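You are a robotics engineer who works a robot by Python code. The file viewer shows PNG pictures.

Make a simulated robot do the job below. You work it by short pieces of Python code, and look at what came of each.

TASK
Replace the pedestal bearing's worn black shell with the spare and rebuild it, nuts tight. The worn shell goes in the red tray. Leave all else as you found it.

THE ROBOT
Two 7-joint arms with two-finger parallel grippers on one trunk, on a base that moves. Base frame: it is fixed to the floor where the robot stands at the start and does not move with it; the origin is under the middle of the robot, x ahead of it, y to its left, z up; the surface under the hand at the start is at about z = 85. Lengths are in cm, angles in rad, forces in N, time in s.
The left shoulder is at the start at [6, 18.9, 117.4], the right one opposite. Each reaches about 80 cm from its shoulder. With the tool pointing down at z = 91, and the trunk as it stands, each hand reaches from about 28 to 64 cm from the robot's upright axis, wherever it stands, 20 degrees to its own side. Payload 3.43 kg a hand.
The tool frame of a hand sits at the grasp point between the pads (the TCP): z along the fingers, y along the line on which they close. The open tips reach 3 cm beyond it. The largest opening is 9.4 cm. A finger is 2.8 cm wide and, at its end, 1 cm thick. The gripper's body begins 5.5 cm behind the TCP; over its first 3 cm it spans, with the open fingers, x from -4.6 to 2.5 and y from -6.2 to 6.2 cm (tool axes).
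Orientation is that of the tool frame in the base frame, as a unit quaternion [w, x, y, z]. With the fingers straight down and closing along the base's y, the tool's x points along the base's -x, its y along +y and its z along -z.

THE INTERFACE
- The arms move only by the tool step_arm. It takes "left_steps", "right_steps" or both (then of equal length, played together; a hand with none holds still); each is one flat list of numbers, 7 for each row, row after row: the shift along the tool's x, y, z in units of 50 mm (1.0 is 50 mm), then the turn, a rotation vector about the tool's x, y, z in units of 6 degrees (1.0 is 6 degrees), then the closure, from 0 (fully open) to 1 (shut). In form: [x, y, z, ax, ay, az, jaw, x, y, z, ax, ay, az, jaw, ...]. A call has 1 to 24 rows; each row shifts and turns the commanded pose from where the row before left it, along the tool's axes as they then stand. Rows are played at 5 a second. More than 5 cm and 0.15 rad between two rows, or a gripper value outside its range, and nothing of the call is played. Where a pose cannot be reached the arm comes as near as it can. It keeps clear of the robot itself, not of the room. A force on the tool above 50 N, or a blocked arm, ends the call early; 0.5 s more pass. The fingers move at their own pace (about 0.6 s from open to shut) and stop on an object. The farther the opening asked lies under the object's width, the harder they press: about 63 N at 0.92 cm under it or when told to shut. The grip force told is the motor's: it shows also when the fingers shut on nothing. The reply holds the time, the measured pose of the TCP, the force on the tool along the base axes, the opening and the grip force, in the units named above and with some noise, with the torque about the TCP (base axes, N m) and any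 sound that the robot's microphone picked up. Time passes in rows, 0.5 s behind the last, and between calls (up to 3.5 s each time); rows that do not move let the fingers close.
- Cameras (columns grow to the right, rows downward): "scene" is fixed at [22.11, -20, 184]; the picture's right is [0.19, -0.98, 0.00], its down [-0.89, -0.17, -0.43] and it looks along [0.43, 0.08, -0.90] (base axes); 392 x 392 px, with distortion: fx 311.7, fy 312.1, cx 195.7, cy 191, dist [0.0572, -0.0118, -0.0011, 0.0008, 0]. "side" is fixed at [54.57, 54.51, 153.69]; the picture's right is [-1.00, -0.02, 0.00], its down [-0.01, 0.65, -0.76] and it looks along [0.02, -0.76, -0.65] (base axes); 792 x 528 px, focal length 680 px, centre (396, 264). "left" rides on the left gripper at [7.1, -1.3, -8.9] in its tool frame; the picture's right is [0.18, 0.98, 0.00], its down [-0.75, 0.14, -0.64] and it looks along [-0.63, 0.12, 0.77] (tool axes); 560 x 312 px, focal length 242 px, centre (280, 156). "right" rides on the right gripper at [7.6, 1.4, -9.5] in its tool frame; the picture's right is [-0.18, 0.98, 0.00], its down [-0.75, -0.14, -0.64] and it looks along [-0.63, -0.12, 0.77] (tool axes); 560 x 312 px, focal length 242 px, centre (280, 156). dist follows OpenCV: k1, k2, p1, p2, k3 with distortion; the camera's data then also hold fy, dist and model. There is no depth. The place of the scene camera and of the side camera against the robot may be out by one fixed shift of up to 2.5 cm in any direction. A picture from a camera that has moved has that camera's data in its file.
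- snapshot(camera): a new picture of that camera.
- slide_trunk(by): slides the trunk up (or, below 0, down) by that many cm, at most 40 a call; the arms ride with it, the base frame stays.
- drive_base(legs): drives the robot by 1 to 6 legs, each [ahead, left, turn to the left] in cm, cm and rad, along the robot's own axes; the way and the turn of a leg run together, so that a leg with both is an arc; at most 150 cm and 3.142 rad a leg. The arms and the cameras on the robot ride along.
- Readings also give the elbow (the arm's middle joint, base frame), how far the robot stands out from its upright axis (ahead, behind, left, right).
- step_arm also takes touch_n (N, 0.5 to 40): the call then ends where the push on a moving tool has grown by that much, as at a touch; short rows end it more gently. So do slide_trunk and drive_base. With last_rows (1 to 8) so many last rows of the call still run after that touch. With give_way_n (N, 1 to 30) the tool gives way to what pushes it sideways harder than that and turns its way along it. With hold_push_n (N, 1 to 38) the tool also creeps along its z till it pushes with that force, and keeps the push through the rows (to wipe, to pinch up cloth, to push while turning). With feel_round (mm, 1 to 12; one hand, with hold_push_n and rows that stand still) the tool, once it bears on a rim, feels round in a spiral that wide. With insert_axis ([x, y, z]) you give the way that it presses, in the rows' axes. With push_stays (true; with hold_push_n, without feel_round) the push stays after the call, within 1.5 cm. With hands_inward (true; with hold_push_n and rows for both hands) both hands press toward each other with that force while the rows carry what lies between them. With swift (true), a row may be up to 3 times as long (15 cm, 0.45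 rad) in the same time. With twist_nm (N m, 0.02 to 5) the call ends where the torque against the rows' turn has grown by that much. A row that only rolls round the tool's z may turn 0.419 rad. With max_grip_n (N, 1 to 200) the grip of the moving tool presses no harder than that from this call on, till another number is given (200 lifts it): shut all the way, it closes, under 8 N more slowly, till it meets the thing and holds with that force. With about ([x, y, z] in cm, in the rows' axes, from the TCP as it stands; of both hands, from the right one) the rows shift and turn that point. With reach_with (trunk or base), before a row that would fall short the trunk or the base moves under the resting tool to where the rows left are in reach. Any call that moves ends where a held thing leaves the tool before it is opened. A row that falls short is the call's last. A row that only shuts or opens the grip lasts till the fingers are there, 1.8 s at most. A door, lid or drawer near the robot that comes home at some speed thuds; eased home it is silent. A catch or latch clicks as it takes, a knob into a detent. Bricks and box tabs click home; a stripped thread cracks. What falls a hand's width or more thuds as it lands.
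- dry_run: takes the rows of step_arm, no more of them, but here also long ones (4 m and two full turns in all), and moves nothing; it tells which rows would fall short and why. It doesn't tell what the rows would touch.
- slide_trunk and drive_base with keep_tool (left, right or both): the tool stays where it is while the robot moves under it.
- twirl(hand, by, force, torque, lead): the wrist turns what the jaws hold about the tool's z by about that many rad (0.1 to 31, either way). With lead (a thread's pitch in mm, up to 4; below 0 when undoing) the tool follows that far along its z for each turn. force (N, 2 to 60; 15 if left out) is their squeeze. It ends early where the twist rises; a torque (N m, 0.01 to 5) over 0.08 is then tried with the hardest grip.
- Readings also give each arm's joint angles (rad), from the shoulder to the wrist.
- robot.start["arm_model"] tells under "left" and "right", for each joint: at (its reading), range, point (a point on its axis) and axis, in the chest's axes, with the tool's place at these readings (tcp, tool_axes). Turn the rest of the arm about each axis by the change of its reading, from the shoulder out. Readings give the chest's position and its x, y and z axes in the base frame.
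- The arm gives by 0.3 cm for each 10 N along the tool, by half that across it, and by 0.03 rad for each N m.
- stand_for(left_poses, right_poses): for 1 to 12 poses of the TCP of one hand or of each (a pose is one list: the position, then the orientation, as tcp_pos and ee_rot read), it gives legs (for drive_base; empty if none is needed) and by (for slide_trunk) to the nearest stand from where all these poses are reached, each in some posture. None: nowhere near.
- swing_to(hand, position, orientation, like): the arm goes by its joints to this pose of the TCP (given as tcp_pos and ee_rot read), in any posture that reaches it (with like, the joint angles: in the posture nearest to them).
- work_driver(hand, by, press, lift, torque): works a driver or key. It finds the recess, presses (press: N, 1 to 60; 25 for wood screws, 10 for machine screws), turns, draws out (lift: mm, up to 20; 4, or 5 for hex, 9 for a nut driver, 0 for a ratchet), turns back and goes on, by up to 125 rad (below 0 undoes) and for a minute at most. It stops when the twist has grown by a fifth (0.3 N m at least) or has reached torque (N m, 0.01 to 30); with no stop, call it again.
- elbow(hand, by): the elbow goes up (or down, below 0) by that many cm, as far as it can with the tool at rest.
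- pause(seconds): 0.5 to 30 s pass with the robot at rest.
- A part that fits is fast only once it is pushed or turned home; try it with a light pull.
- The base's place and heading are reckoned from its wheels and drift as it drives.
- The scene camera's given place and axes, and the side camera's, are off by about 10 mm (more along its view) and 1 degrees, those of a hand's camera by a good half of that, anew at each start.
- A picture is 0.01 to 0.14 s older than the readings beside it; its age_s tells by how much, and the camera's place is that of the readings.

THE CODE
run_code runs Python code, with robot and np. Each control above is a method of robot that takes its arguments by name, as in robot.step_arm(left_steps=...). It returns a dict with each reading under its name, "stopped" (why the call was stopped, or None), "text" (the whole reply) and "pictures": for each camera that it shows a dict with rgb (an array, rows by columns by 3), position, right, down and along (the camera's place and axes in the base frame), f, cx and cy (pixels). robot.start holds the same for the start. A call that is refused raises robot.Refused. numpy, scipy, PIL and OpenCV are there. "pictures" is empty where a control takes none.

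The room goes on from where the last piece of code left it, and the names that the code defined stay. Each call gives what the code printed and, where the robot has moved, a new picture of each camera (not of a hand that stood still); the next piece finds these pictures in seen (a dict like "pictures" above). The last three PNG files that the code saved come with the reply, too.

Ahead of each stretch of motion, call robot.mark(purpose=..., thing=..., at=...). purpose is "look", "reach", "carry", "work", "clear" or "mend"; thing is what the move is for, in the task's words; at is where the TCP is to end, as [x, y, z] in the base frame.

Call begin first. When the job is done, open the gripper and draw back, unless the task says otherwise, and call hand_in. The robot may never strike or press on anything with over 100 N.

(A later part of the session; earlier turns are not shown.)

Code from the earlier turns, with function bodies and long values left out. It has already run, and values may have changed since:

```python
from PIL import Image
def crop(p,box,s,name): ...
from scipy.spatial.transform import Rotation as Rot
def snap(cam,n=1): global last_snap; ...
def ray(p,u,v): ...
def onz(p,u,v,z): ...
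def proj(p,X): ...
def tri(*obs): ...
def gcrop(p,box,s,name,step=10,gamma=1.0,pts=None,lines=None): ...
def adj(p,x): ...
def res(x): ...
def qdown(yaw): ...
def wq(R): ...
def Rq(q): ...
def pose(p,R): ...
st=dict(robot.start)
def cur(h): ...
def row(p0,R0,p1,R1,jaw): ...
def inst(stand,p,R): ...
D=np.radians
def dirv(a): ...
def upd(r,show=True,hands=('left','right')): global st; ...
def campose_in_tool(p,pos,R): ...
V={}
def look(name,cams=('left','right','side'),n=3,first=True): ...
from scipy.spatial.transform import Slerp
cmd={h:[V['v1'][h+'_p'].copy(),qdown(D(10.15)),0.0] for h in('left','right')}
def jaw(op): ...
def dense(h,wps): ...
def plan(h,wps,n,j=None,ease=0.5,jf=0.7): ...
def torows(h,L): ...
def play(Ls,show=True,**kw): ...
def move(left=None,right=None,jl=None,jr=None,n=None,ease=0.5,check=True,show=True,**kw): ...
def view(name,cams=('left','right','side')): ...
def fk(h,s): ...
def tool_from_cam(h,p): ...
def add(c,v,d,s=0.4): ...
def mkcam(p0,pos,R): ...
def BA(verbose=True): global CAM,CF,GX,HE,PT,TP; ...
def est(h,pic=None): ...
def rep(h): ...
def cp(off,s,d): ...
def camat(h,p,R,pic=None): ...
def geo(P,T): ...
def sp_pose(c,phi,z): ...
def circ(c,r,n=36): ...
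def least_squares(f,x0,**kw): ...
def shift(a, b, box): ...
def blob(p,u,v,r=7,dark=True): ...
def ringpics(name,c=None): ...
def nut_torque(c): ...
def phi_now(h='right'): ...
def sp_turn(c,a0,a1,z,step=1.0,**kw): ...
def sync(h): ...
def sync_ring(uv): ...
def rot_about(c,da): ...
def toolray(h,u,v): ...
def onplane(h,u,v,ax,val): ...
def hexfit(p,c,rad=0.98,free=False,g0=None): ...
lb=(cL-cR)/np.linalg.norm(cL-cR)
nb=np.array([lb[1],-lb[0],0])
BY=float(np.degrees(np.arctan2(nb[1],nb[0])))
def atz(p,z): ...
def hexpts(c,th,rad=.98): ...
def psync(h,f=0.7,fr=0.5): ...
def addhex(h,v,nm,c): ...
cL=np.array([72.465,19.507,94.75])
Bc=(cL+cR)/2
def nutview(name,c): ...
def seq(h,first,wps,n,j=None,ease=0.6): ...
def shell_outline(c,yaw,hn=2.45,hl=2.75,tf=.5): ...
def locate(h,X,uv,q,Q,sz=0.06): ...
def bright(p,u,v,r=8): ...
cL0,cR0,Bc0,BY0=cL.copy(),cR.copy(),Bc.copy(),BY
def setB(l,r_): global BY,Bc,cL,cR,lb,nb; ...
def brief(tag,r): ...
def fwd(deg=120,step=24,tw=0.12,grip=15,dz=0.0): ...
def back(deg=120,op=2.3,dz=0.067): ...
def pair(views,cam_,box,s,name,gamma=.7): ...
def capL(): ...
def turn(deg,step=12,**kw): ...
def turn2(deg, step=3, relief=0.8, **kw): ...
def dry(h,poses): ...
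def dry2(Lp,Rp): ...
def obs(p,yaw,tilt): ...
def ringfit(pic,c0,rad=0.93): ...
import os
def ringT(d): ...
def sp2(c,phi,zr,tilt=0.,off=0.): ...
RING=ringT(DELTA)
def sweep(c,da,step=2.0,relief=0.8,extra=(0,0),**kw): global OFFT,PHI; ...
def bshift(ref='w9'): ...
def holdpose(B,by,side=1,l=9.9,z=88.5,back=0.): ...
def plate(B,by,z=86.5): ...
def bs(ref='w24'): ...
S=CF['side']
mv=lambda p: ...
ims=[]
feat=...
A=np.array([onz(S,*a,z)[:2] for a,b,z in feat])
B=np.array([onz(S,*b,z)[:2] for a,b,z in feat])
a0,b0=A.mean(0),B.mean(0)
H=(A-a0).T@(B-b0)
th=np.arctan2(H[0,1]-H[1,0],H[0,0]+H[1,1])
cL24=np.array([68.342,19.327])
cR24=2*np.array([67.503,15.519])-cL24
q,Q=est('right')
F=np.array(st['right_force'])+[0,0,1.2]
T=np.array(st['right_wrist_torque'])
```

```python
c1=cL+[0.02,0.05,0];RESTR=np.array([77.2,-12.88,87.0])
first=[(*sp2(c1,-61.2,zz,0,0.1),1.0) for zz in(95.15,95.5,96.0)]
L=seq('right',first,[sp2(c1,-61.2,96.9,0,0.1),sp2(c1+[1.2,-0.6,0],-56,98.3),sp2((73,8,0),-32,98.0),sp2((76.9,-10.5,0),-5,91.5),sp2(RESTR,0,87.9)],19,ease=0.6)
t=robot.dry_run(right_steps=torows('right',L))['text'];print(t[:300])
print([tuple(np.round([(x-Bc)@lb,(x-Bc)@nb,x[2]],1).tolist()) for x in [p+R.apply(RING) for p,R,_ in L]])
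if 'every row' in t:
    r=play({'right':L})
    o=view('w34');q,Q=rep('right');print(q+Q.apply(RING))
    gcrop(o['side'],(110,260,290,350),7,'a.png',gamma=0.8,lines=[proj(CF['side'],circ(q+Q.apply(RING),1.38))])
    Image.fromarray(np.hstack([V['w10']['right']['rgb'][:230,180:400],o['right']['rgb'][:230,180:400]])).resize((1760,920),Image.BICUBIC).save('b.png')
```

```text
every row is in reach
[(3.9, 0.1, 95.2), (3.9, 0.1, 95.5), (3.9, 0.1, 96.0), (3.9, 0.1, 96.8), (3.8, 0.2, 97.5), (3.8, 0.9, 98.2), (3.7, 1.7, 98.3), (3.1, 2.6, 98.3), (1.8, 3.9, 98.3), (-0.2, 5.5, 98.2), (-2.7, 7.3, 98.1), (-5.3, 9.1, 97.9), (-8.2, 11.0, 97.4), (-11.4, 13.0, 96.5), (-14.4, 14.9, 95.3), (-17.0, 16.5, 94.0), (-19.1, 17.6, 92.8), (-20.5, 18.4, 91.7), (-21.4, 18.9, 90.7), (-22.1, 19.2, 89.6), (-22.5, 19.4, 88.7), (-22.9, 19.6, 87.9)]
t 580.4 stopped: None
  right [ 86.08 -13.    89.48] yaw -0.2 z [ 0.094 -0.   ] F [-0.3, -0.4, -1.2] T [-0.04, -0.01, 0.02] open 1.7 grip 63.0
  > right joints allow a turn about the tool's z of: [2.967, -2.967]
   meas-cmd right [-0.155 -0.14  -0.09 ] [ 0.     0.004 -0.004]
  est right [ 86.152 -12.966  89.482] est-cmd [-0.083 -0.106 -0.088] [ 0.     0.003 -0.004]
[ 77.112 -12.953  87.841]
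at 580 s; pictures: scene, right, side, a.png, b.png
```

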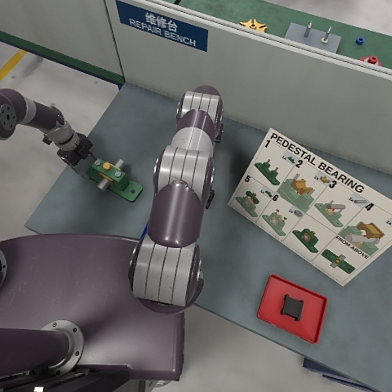

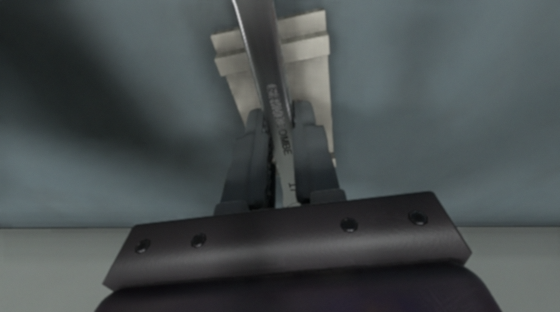

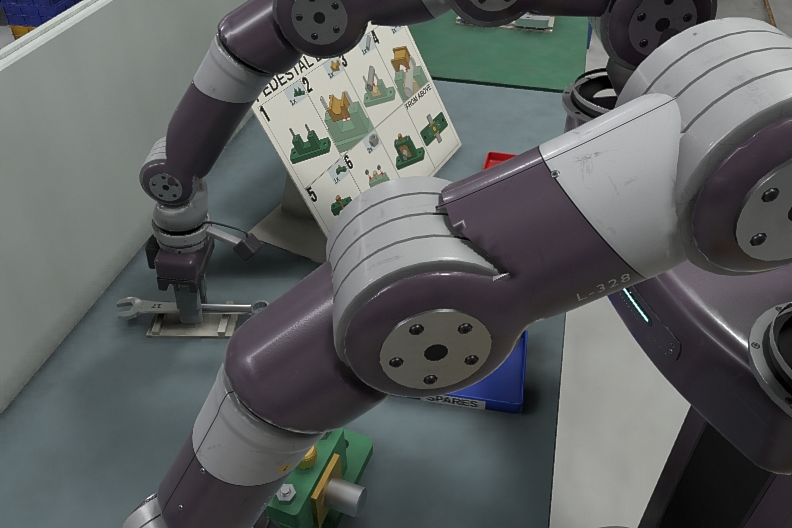

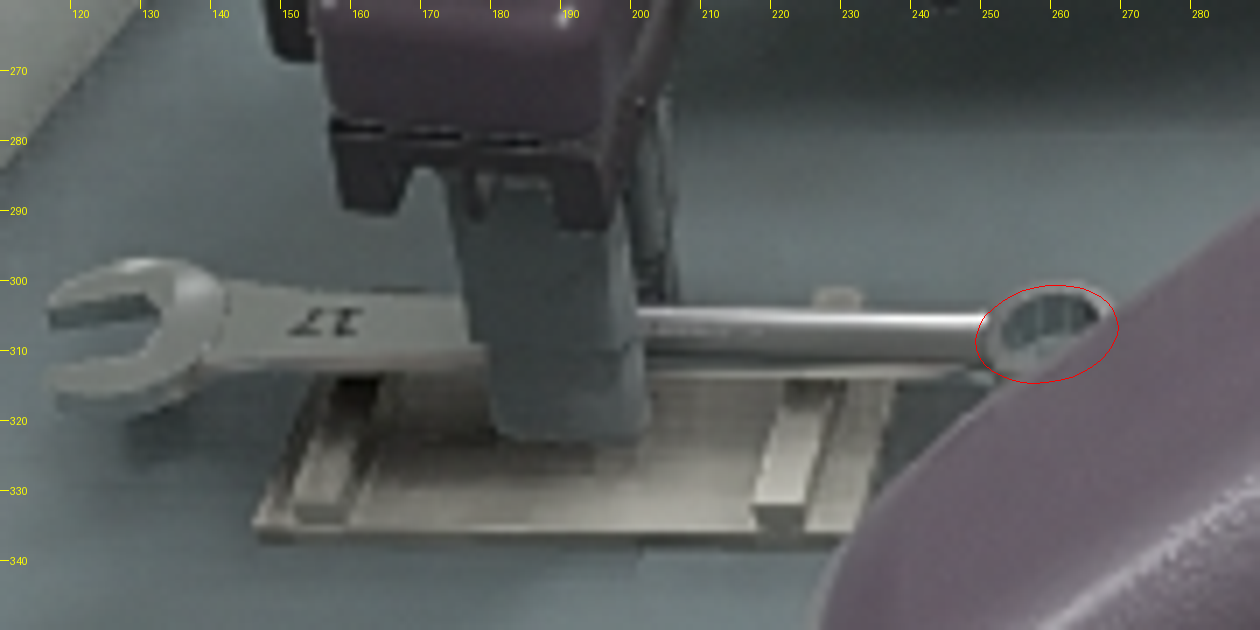

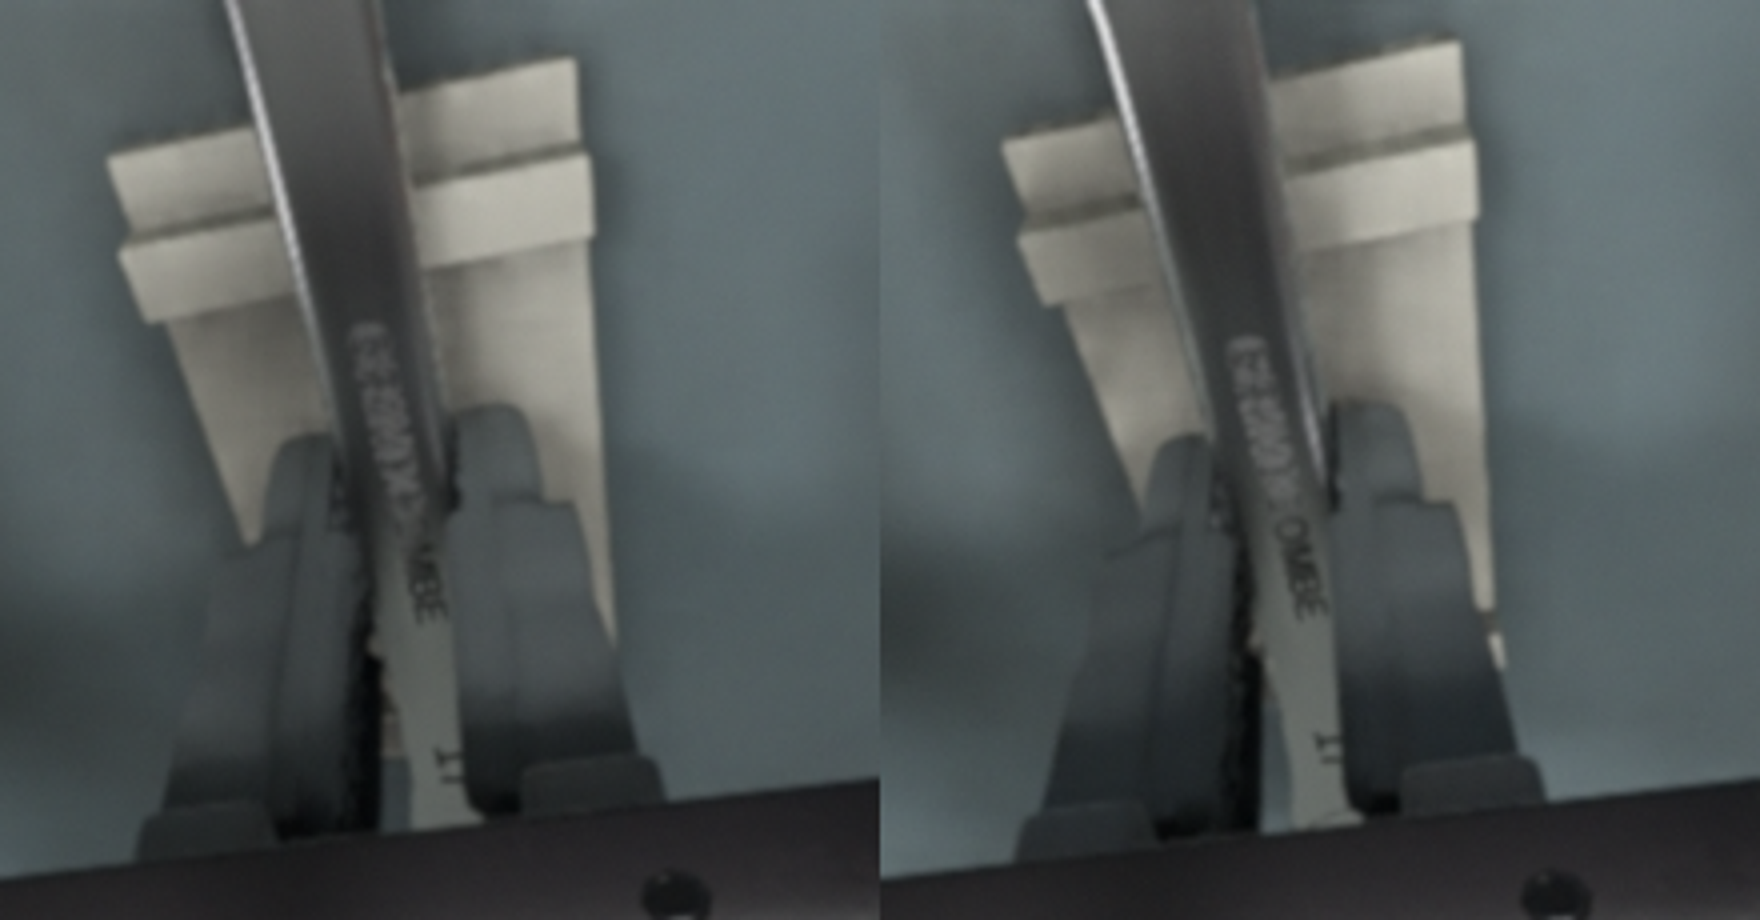

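```python
psync('right',0.6,0.6)
r=move(right=[sp2(RESTR,0,86.88)],n=5,ease=0.3,touch_n=3)
q,Q=est('right');print(q+Q.apply(RING))
if r['stopped']:sync('right')
if (q+Q.apply(RING))[2]<87.15:
    END_R=(np.array([66,-6,104.]),qdown(D(62)))
    robot.mark(purpose='clear',thing='spanner',at=[float(x) for x in END_R[0]])
    p0,R0=cmd['right'][:2];j=jaw(3.4)
    L=seq('right',[(p0,R0,j)],[(p0+[-0.3,0,3.6],R0),((80,-11.5,99.5),qdown(D(18))),END_R],17,ease=0.6)
    t=robot.dry_run(right_steps=torows('right',L))['text'];print(t[:200])
    if 'every row' in t:r=play({'right':L})
o=view('w35',('left','right','side','scene'))
gcrop(o['side'],(110,260,290,350),7,'a.png',gamma=0.8)
print(st['left_force'],st['left_wrist_torque'],est('left')[0],phi_now('left'))
```

```text
t 581.7 stopped: None
  right [ 86.09 -13.09  88.63] yaw -0.3 z [ 0.094 -0.   ] F [-0.3, -0.2, -1.5] T [-0.01, 0.06, -0.02] open 1.7 grip 63.0
  > right joints allow a turn about the tool's z of: [2.967, -2.967]
   meas-cmd right [-0.145 -0.23   0.08 ] [ 0.     0.004 -0.006]
[ 77.123 -12.931  87.064]
every row is in reach
t 585.9 stopped: None
  right [ 65.79  -5.84 103.96] yaw 61.8 z [ 0.001 -0.002] F [-0.1, -0.4, -0.2] T [-0.03, -0.03, 0.01] open 3.38 grip 0.1
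  > right joints allow a turn about the tool's z of: [3.84, -2.094]
   meas-cmd right [-0.21  0.16 -0.04] [-0.002 -0.001 -0.003]
[4.6, 1.3, 0.1] [0.29, 0.92, -0.35] [69.763 24.604 88.603] 251.23979746081818
at 586 s; pictures: scene, right, side, a.png
```

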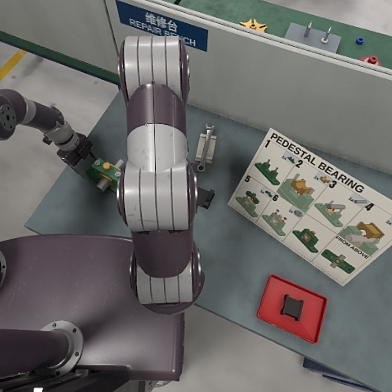

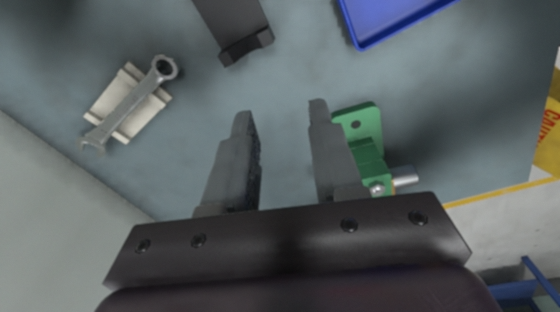

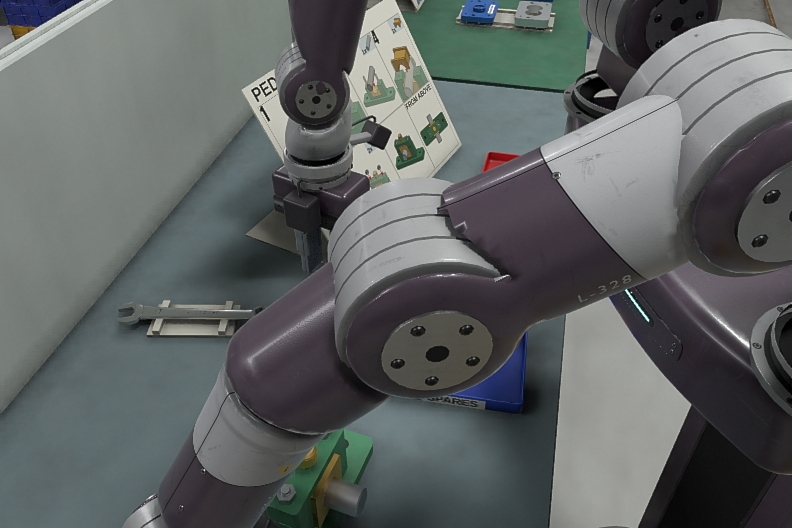

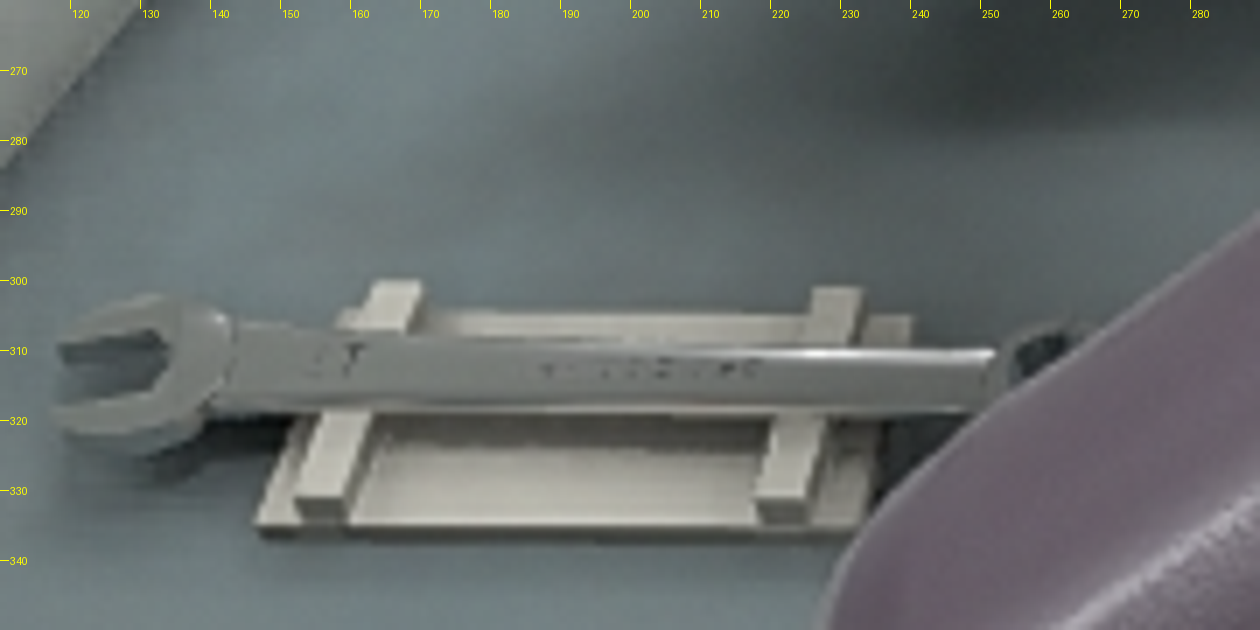

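```python
sync('left');cmd['left'][2]=1.0
p0,R0=cmd['left'][:2];B0=atz(Bc0,94.75);dth=BY0-BY
p1=B0+Rot.from_euler('z',D(dth)).apply(p0-Bc);R1=Rot.from_euler('z',D(dth+2.5))*R0
print(p0,p1,dth)
robot.mark(purpose='mend',thing='pedestal bearing back to where it stood',at=[float(x) for x in p1])
r=move(left=[(p0*0.7+p1*0.3,Rot.from_euler('z',D(0.3*dth+2.5))*R0),(p1,R1)],n=16,ease=0.6,touch_n=35)
o=view('w36',('left','right','side','scene'))
q,Q=est('right');cam=camat('right',q,Q,o['right'])
gcrop(o['right'],(240,70,430,210),7,'a.png',gamma=0.8,lines=[proj(cam,plate(B0,BY0))])
gcrop(o['scene'],(70,130,160,215),11,'b.png',gamma=0.8,lines=[proj(CF['scene'],plate(B0,BY0))])
```

```text
[69.763 24.604 88.603] [73.65  25.349 88.603] 7.696576829595644
t 589.4 stopped: None
  left [72.96 25.1  88.4 ] yaw -100.4 z [-0.064 -0.32 ] F [-12.2, -0.1, 3.3] T [0.07, 0.51, -1.04] open 6.39 grip 63.2
  > left joints allow a turn about the tool's z of: [0.698, -5.236]
   meas-cmd left [-0.69  -0.249 -0.203] [-0.003  0.011 -0.036]
at 589 s; pictures: scene, left, side, a.png, b.png
```

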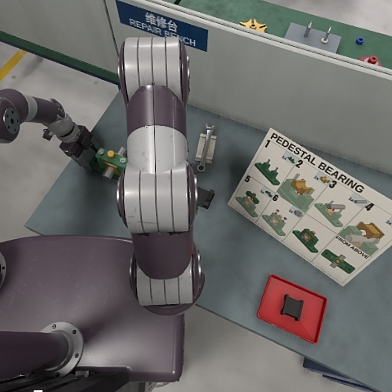

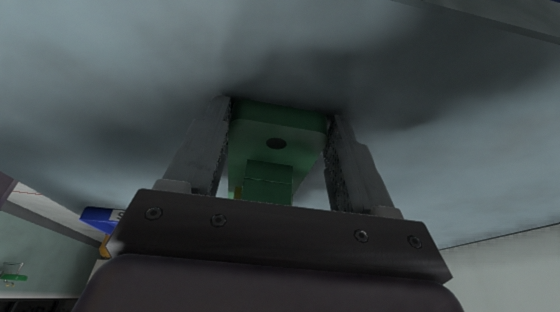

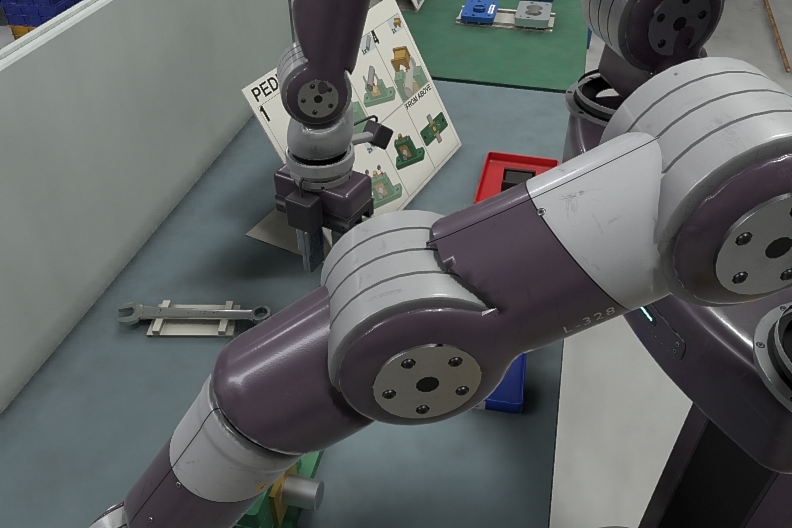

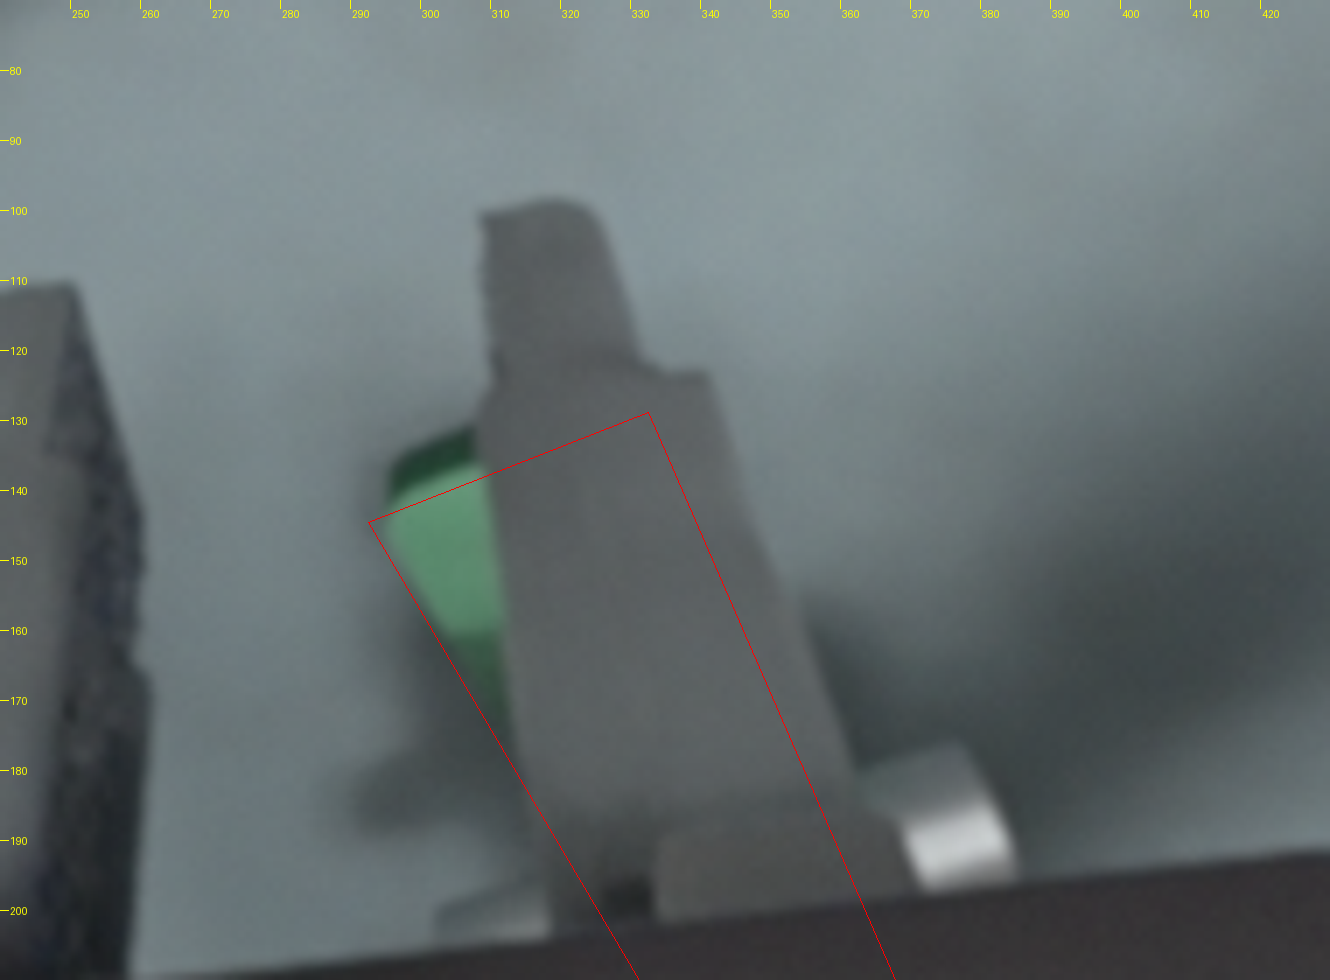

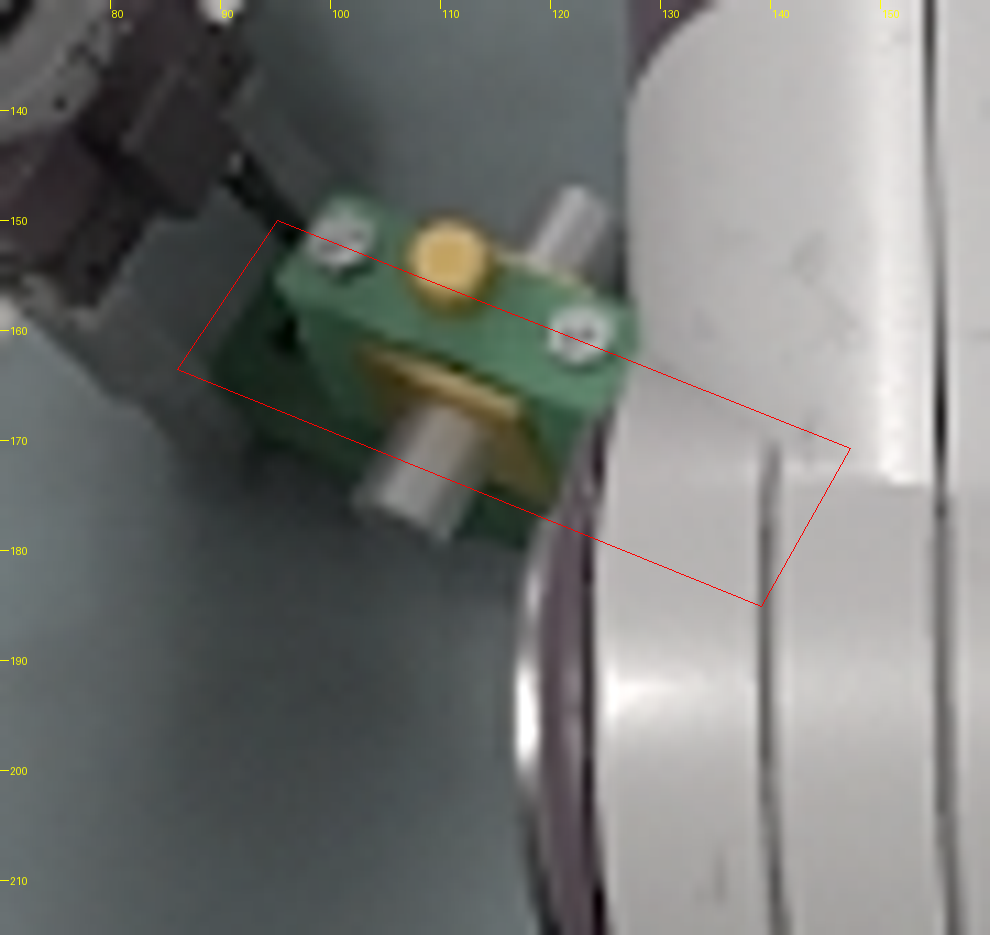

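```python
END_L=obs((58,31,104),-50,15)
robot.mark(purpose='clear',thing='pedestal bearing',at=[float(x) for x in END_L[0]])
q,Q=est('left');j=jaw(8.8);zt=Q.apply([0,0,1])
cmd['left'][0]=q+[0.35,0.05,0.0]
L=seq('left',[(q,Q,j)],[(q-zt*3,Q),(q-zt*8+[-0.8,0.3,0],Q),(np.array([67,30,101.]),Slerp([0,1],Rot.concatenate([Q,END_L[1]]))(0.45)),END_L],15,ease=0.7)
L=[(q,Q,jaw(7.6))]+L
t=robot.dry_run(left_steps=torows('left',L))['text'];print(t[:200])
if 'every row' in t:r=play({'left':L})
o=view('w37',('left','right','side','scene'))
sc=dict(CF['side'],rgb=o['side']['rgb'])
fl=hexfit(sc,atz(cL0,94.75)+[-.45,-.15,0],free=True);fr_=hexfit(sc,atz(cR0,94.75)+[-.4,-.15,0],free=True);print(fl,fr_);setB(fl[1],fr_[1]);print('moved',Bc[:2]-np.array(Bc0)[:2],BY-BY0)
ims=[]
for p in(V['v4']['side'],o['side']):
    gcrop(p,(185,405,330,528),6.5,'t.png',gamma=0.8);ims.append(np.array(Image.open('t.png')))
Image.fromarray(np.hstack(ims)).save('a.png');os.remove('t.png')
gcrop(snap('left',4),(200,80,350,200),9,'b.png',gamma=0.7)
Image.fromarray(np.hstack([robot.start['pictures']['scene']['rgb'],o['scene']['rgb']])).resize((1882,941),Image.BICUBIC).save('c.png')
```

```text
every row is in reach
t 593.3 stopped: None
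  left [ 58.15  31.15 104.06] yaw -49.7 z [ 0.166 -0.193] F [0.4, -0.6, -0.7] T [-0.01, 0.0, -0.02] open 8.79 grip 0.0
  > left joints allow a turn about the tool's z of: [1.222, -5.76]
   meas-cmd left [0.15 0.15 0.06] [0.005 0.001 0.005]
(np.float64(7.7), array([71.864, 19.281, 94.75 ]), np.float64(38.1)) (np.float64(8.7), array([70.291, 11.632, 94.75 ]), np.float64(37.6))
bearing [71.078 15.457 94.75 ] -11.620571871765462 7.808625726707887
moved [-0.566 -0.238] 0.4306162276128127
at 593 s; pictures: scene, left, side, a.png, b.png, c.png
```

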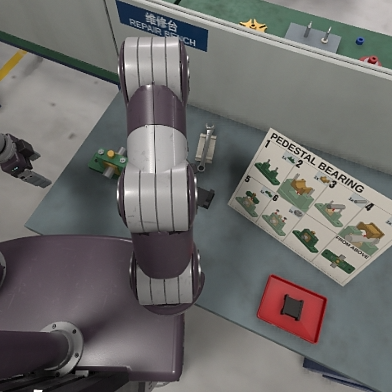

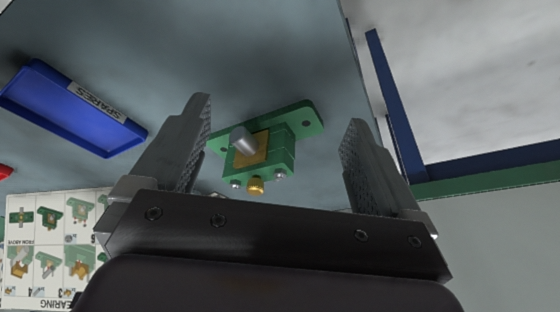

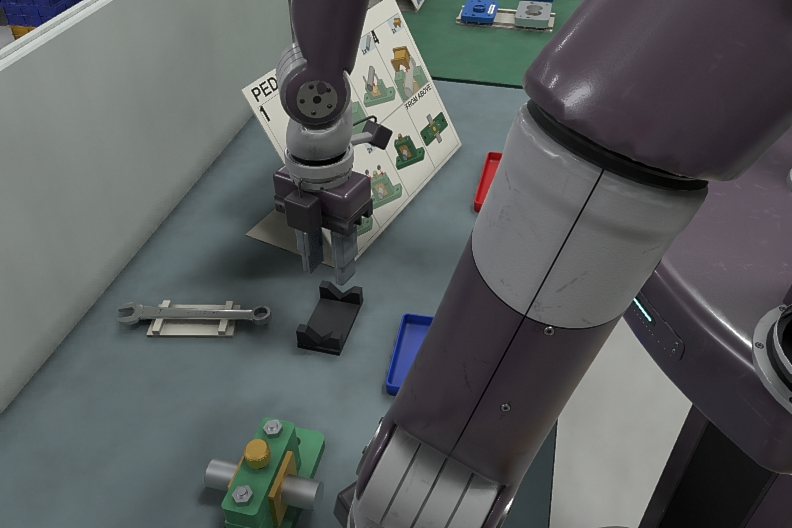

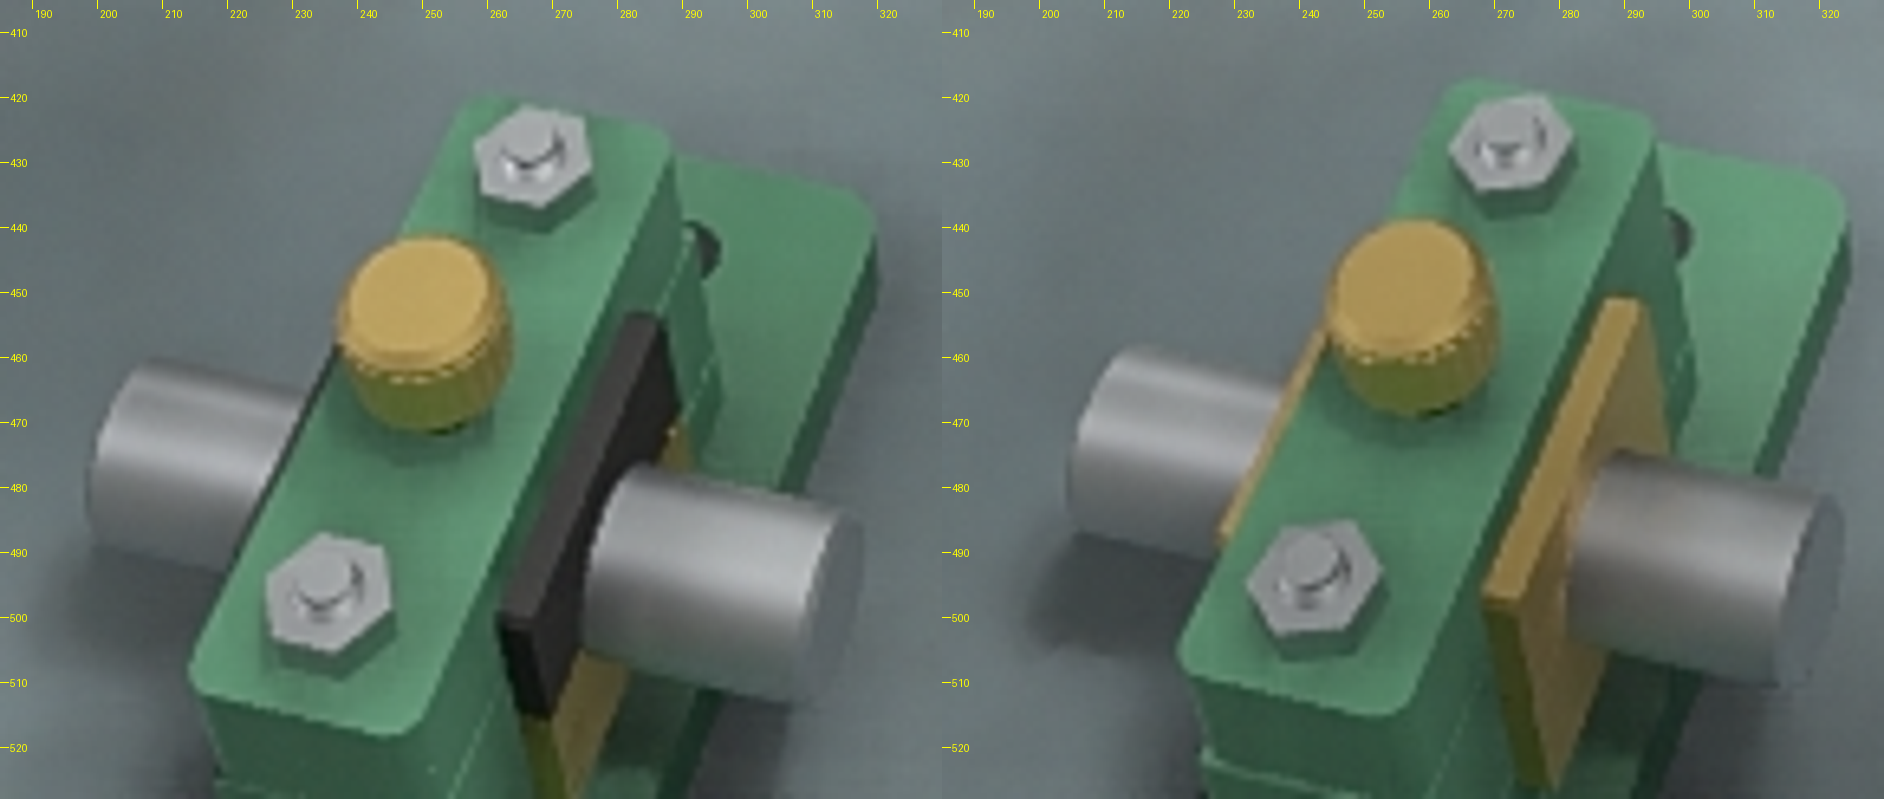

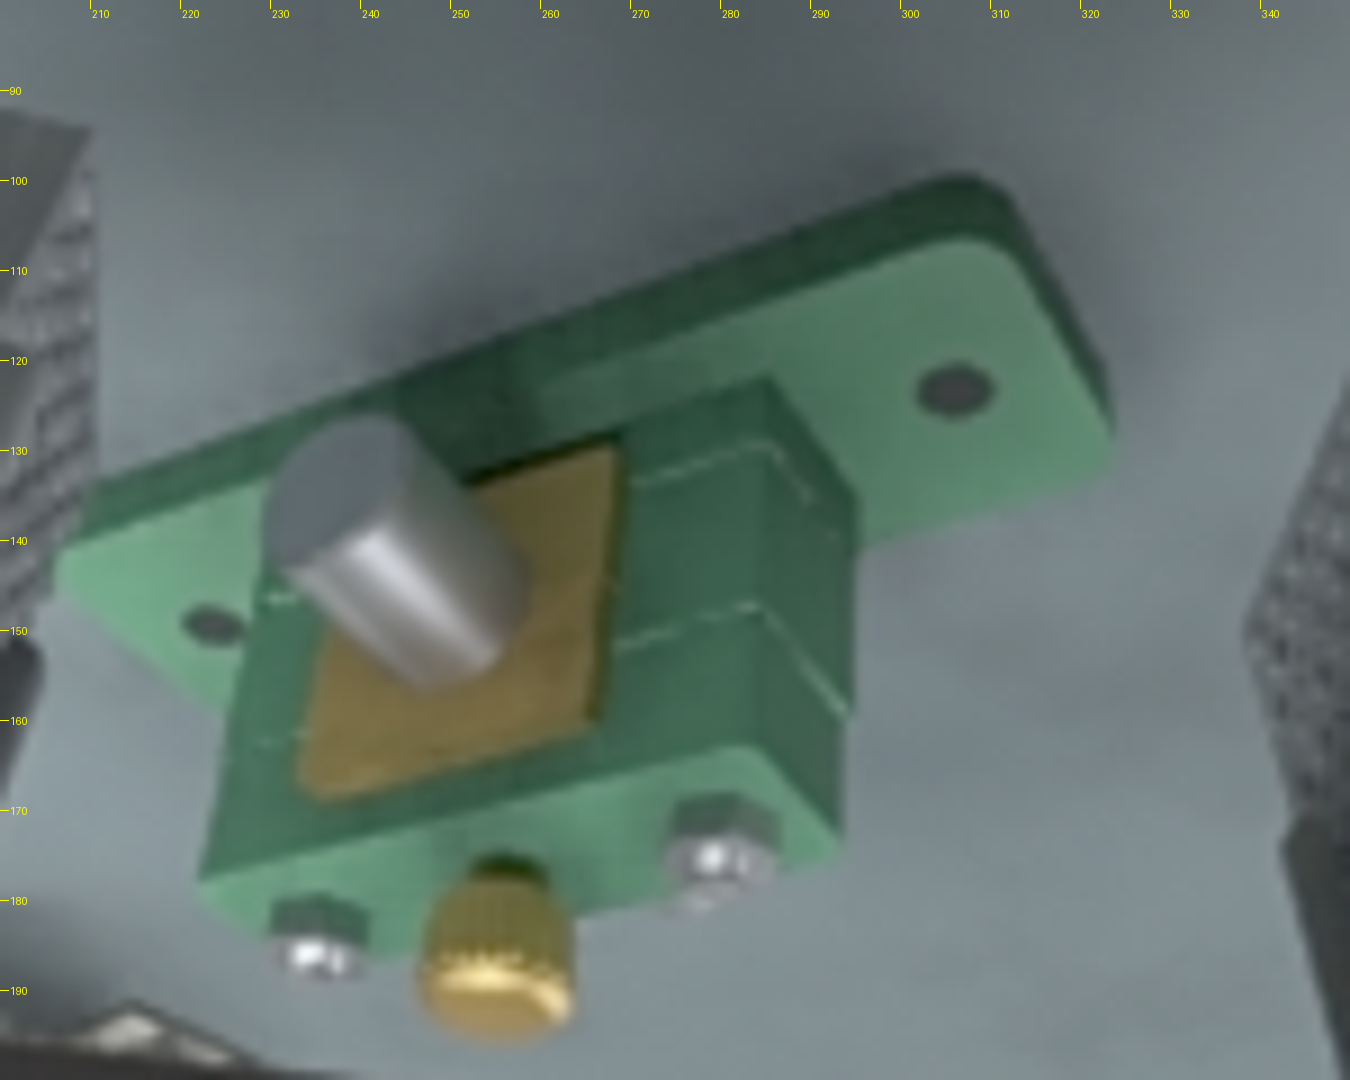

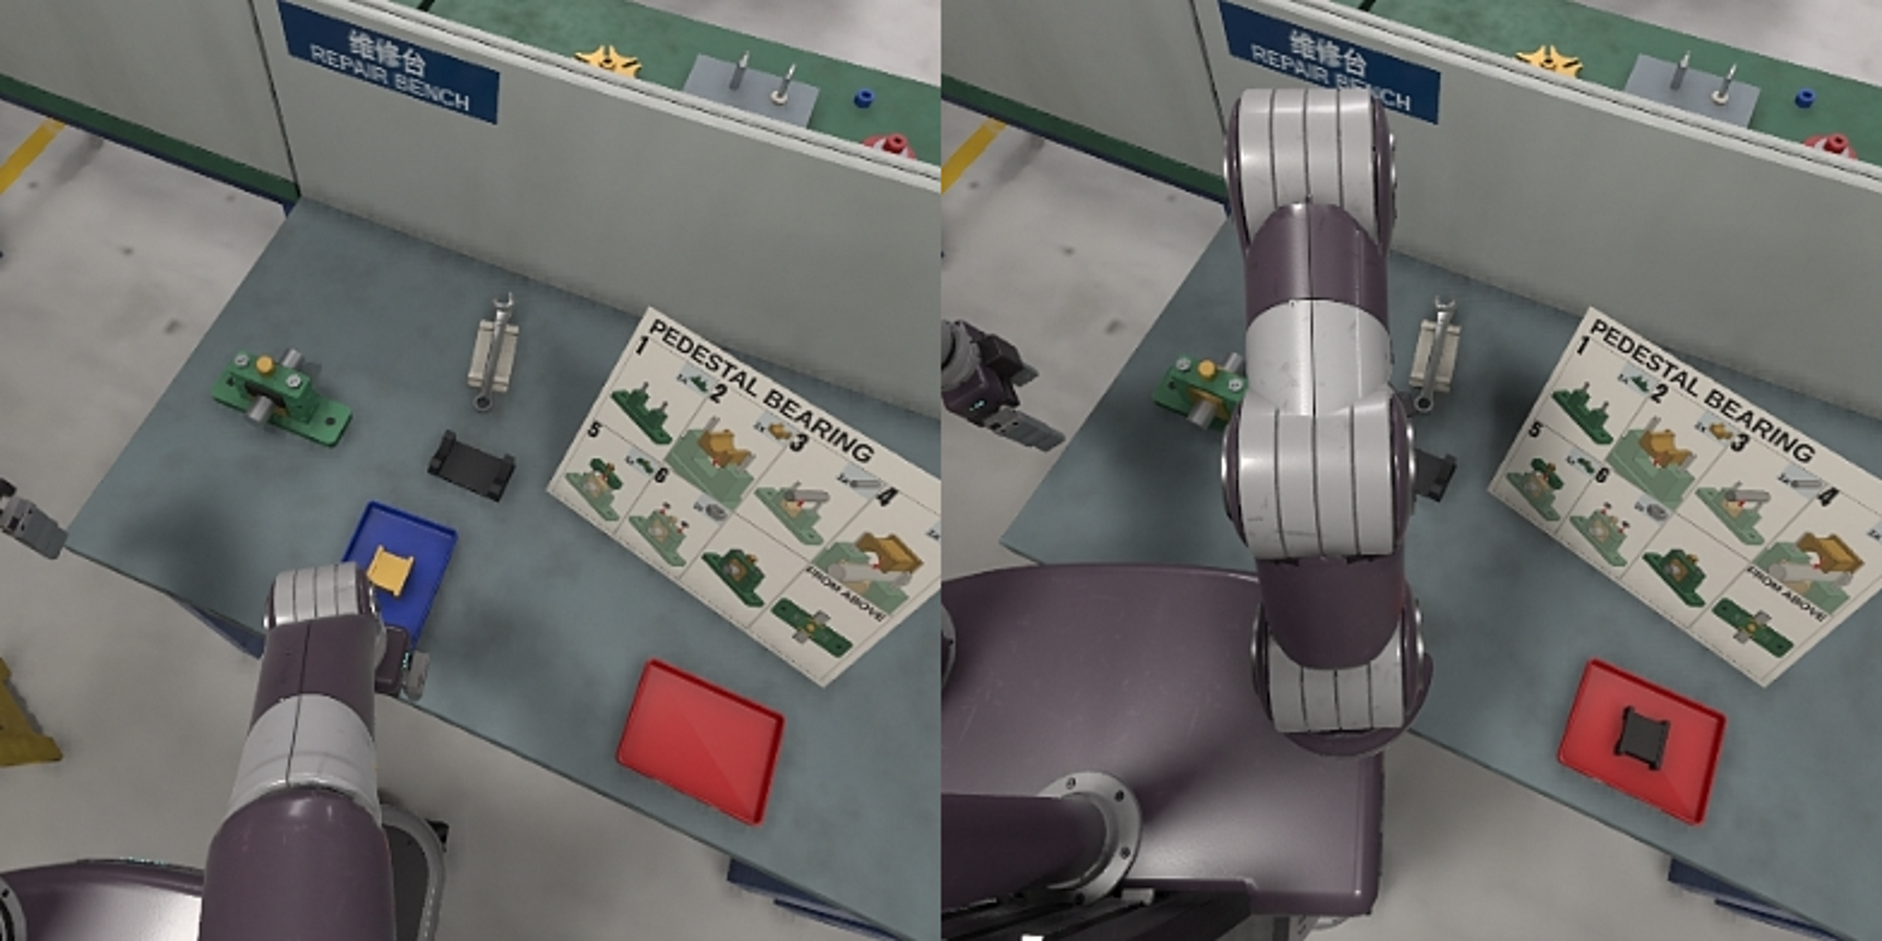

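```python
robot.mark(purpose='clear',thing='hands',at=[float(x) for x in cmd['right'][0]])
r=upd(robot.step_arm(left_steps=[0,0,0,0,0,0,0.0],right_steps=[0,0,0,0,0,0,0.0]))
s=snap('side',3)
print('bearing',shift(V['w37']['side'],s,(200,412,328,526)))
for nm,b in(('spanner',(112,298,275,340)),('V-rest',(292,290,368,358)),('blue tray',(382,340,402,398))):print(nm,shift(robot.start['pictures']['side'],s,b))
```

```text
t 594.1 stopped: None
  left [ 58.3   30.96 104.13] yaw -49.7 z [ 0.166 -0.193] F [0.0, 1.0, 0.0] T [-0.01, 0.02, -0.01] open 9.39 grip 0.1
  right [ 65.92  -5.79 104.04] yaw 61.8 z [-0.002 -0.001] F [-0.7, -0.3, 0.0] T [-0.02, 0.02, 0.01] open 9.41 grip 0.1
  > left joints allow a turn about the tool's z of: [1.222, -5.76]
  > right joints allow a turn about the tool's z of: [3.84, -2.094]
bearing [ 0.004 -0.015  0.994]
spanner [-0.129 -0.454  0.911]
V-rest [-0.235  0.188  0.977]
blue tray [-0.085  0.008  0.934]
at 594 s; pictures: scene, right, left, side
```

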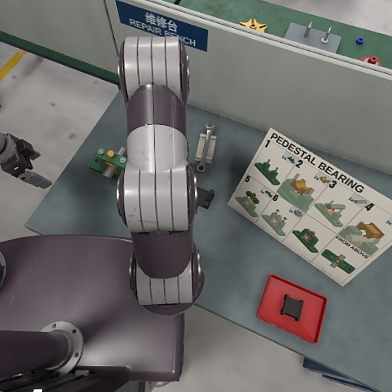

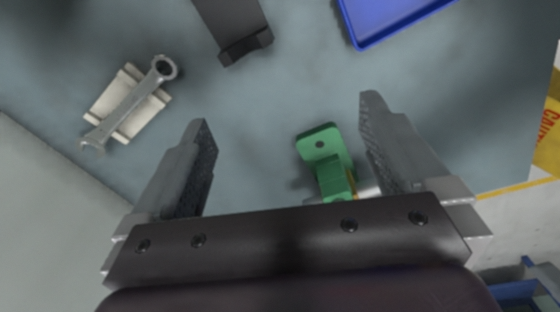

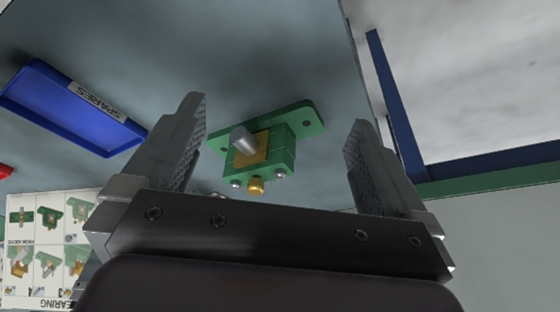

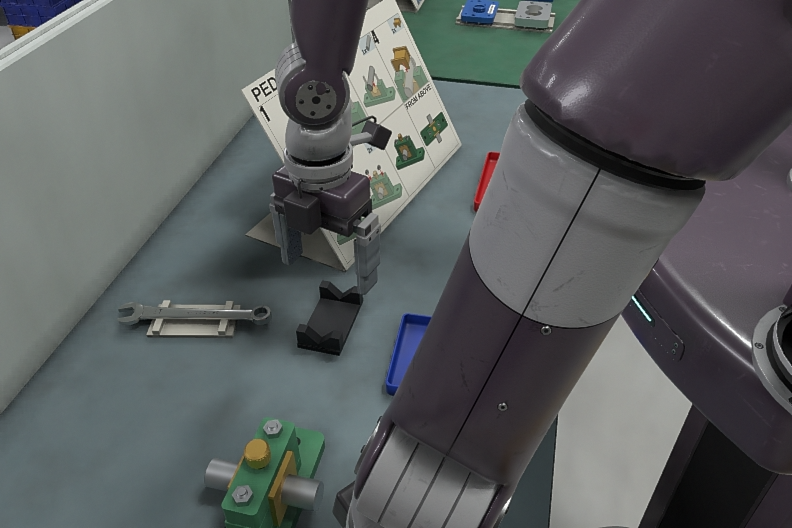

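Request:
hand_in()

```text
Handed in.
```

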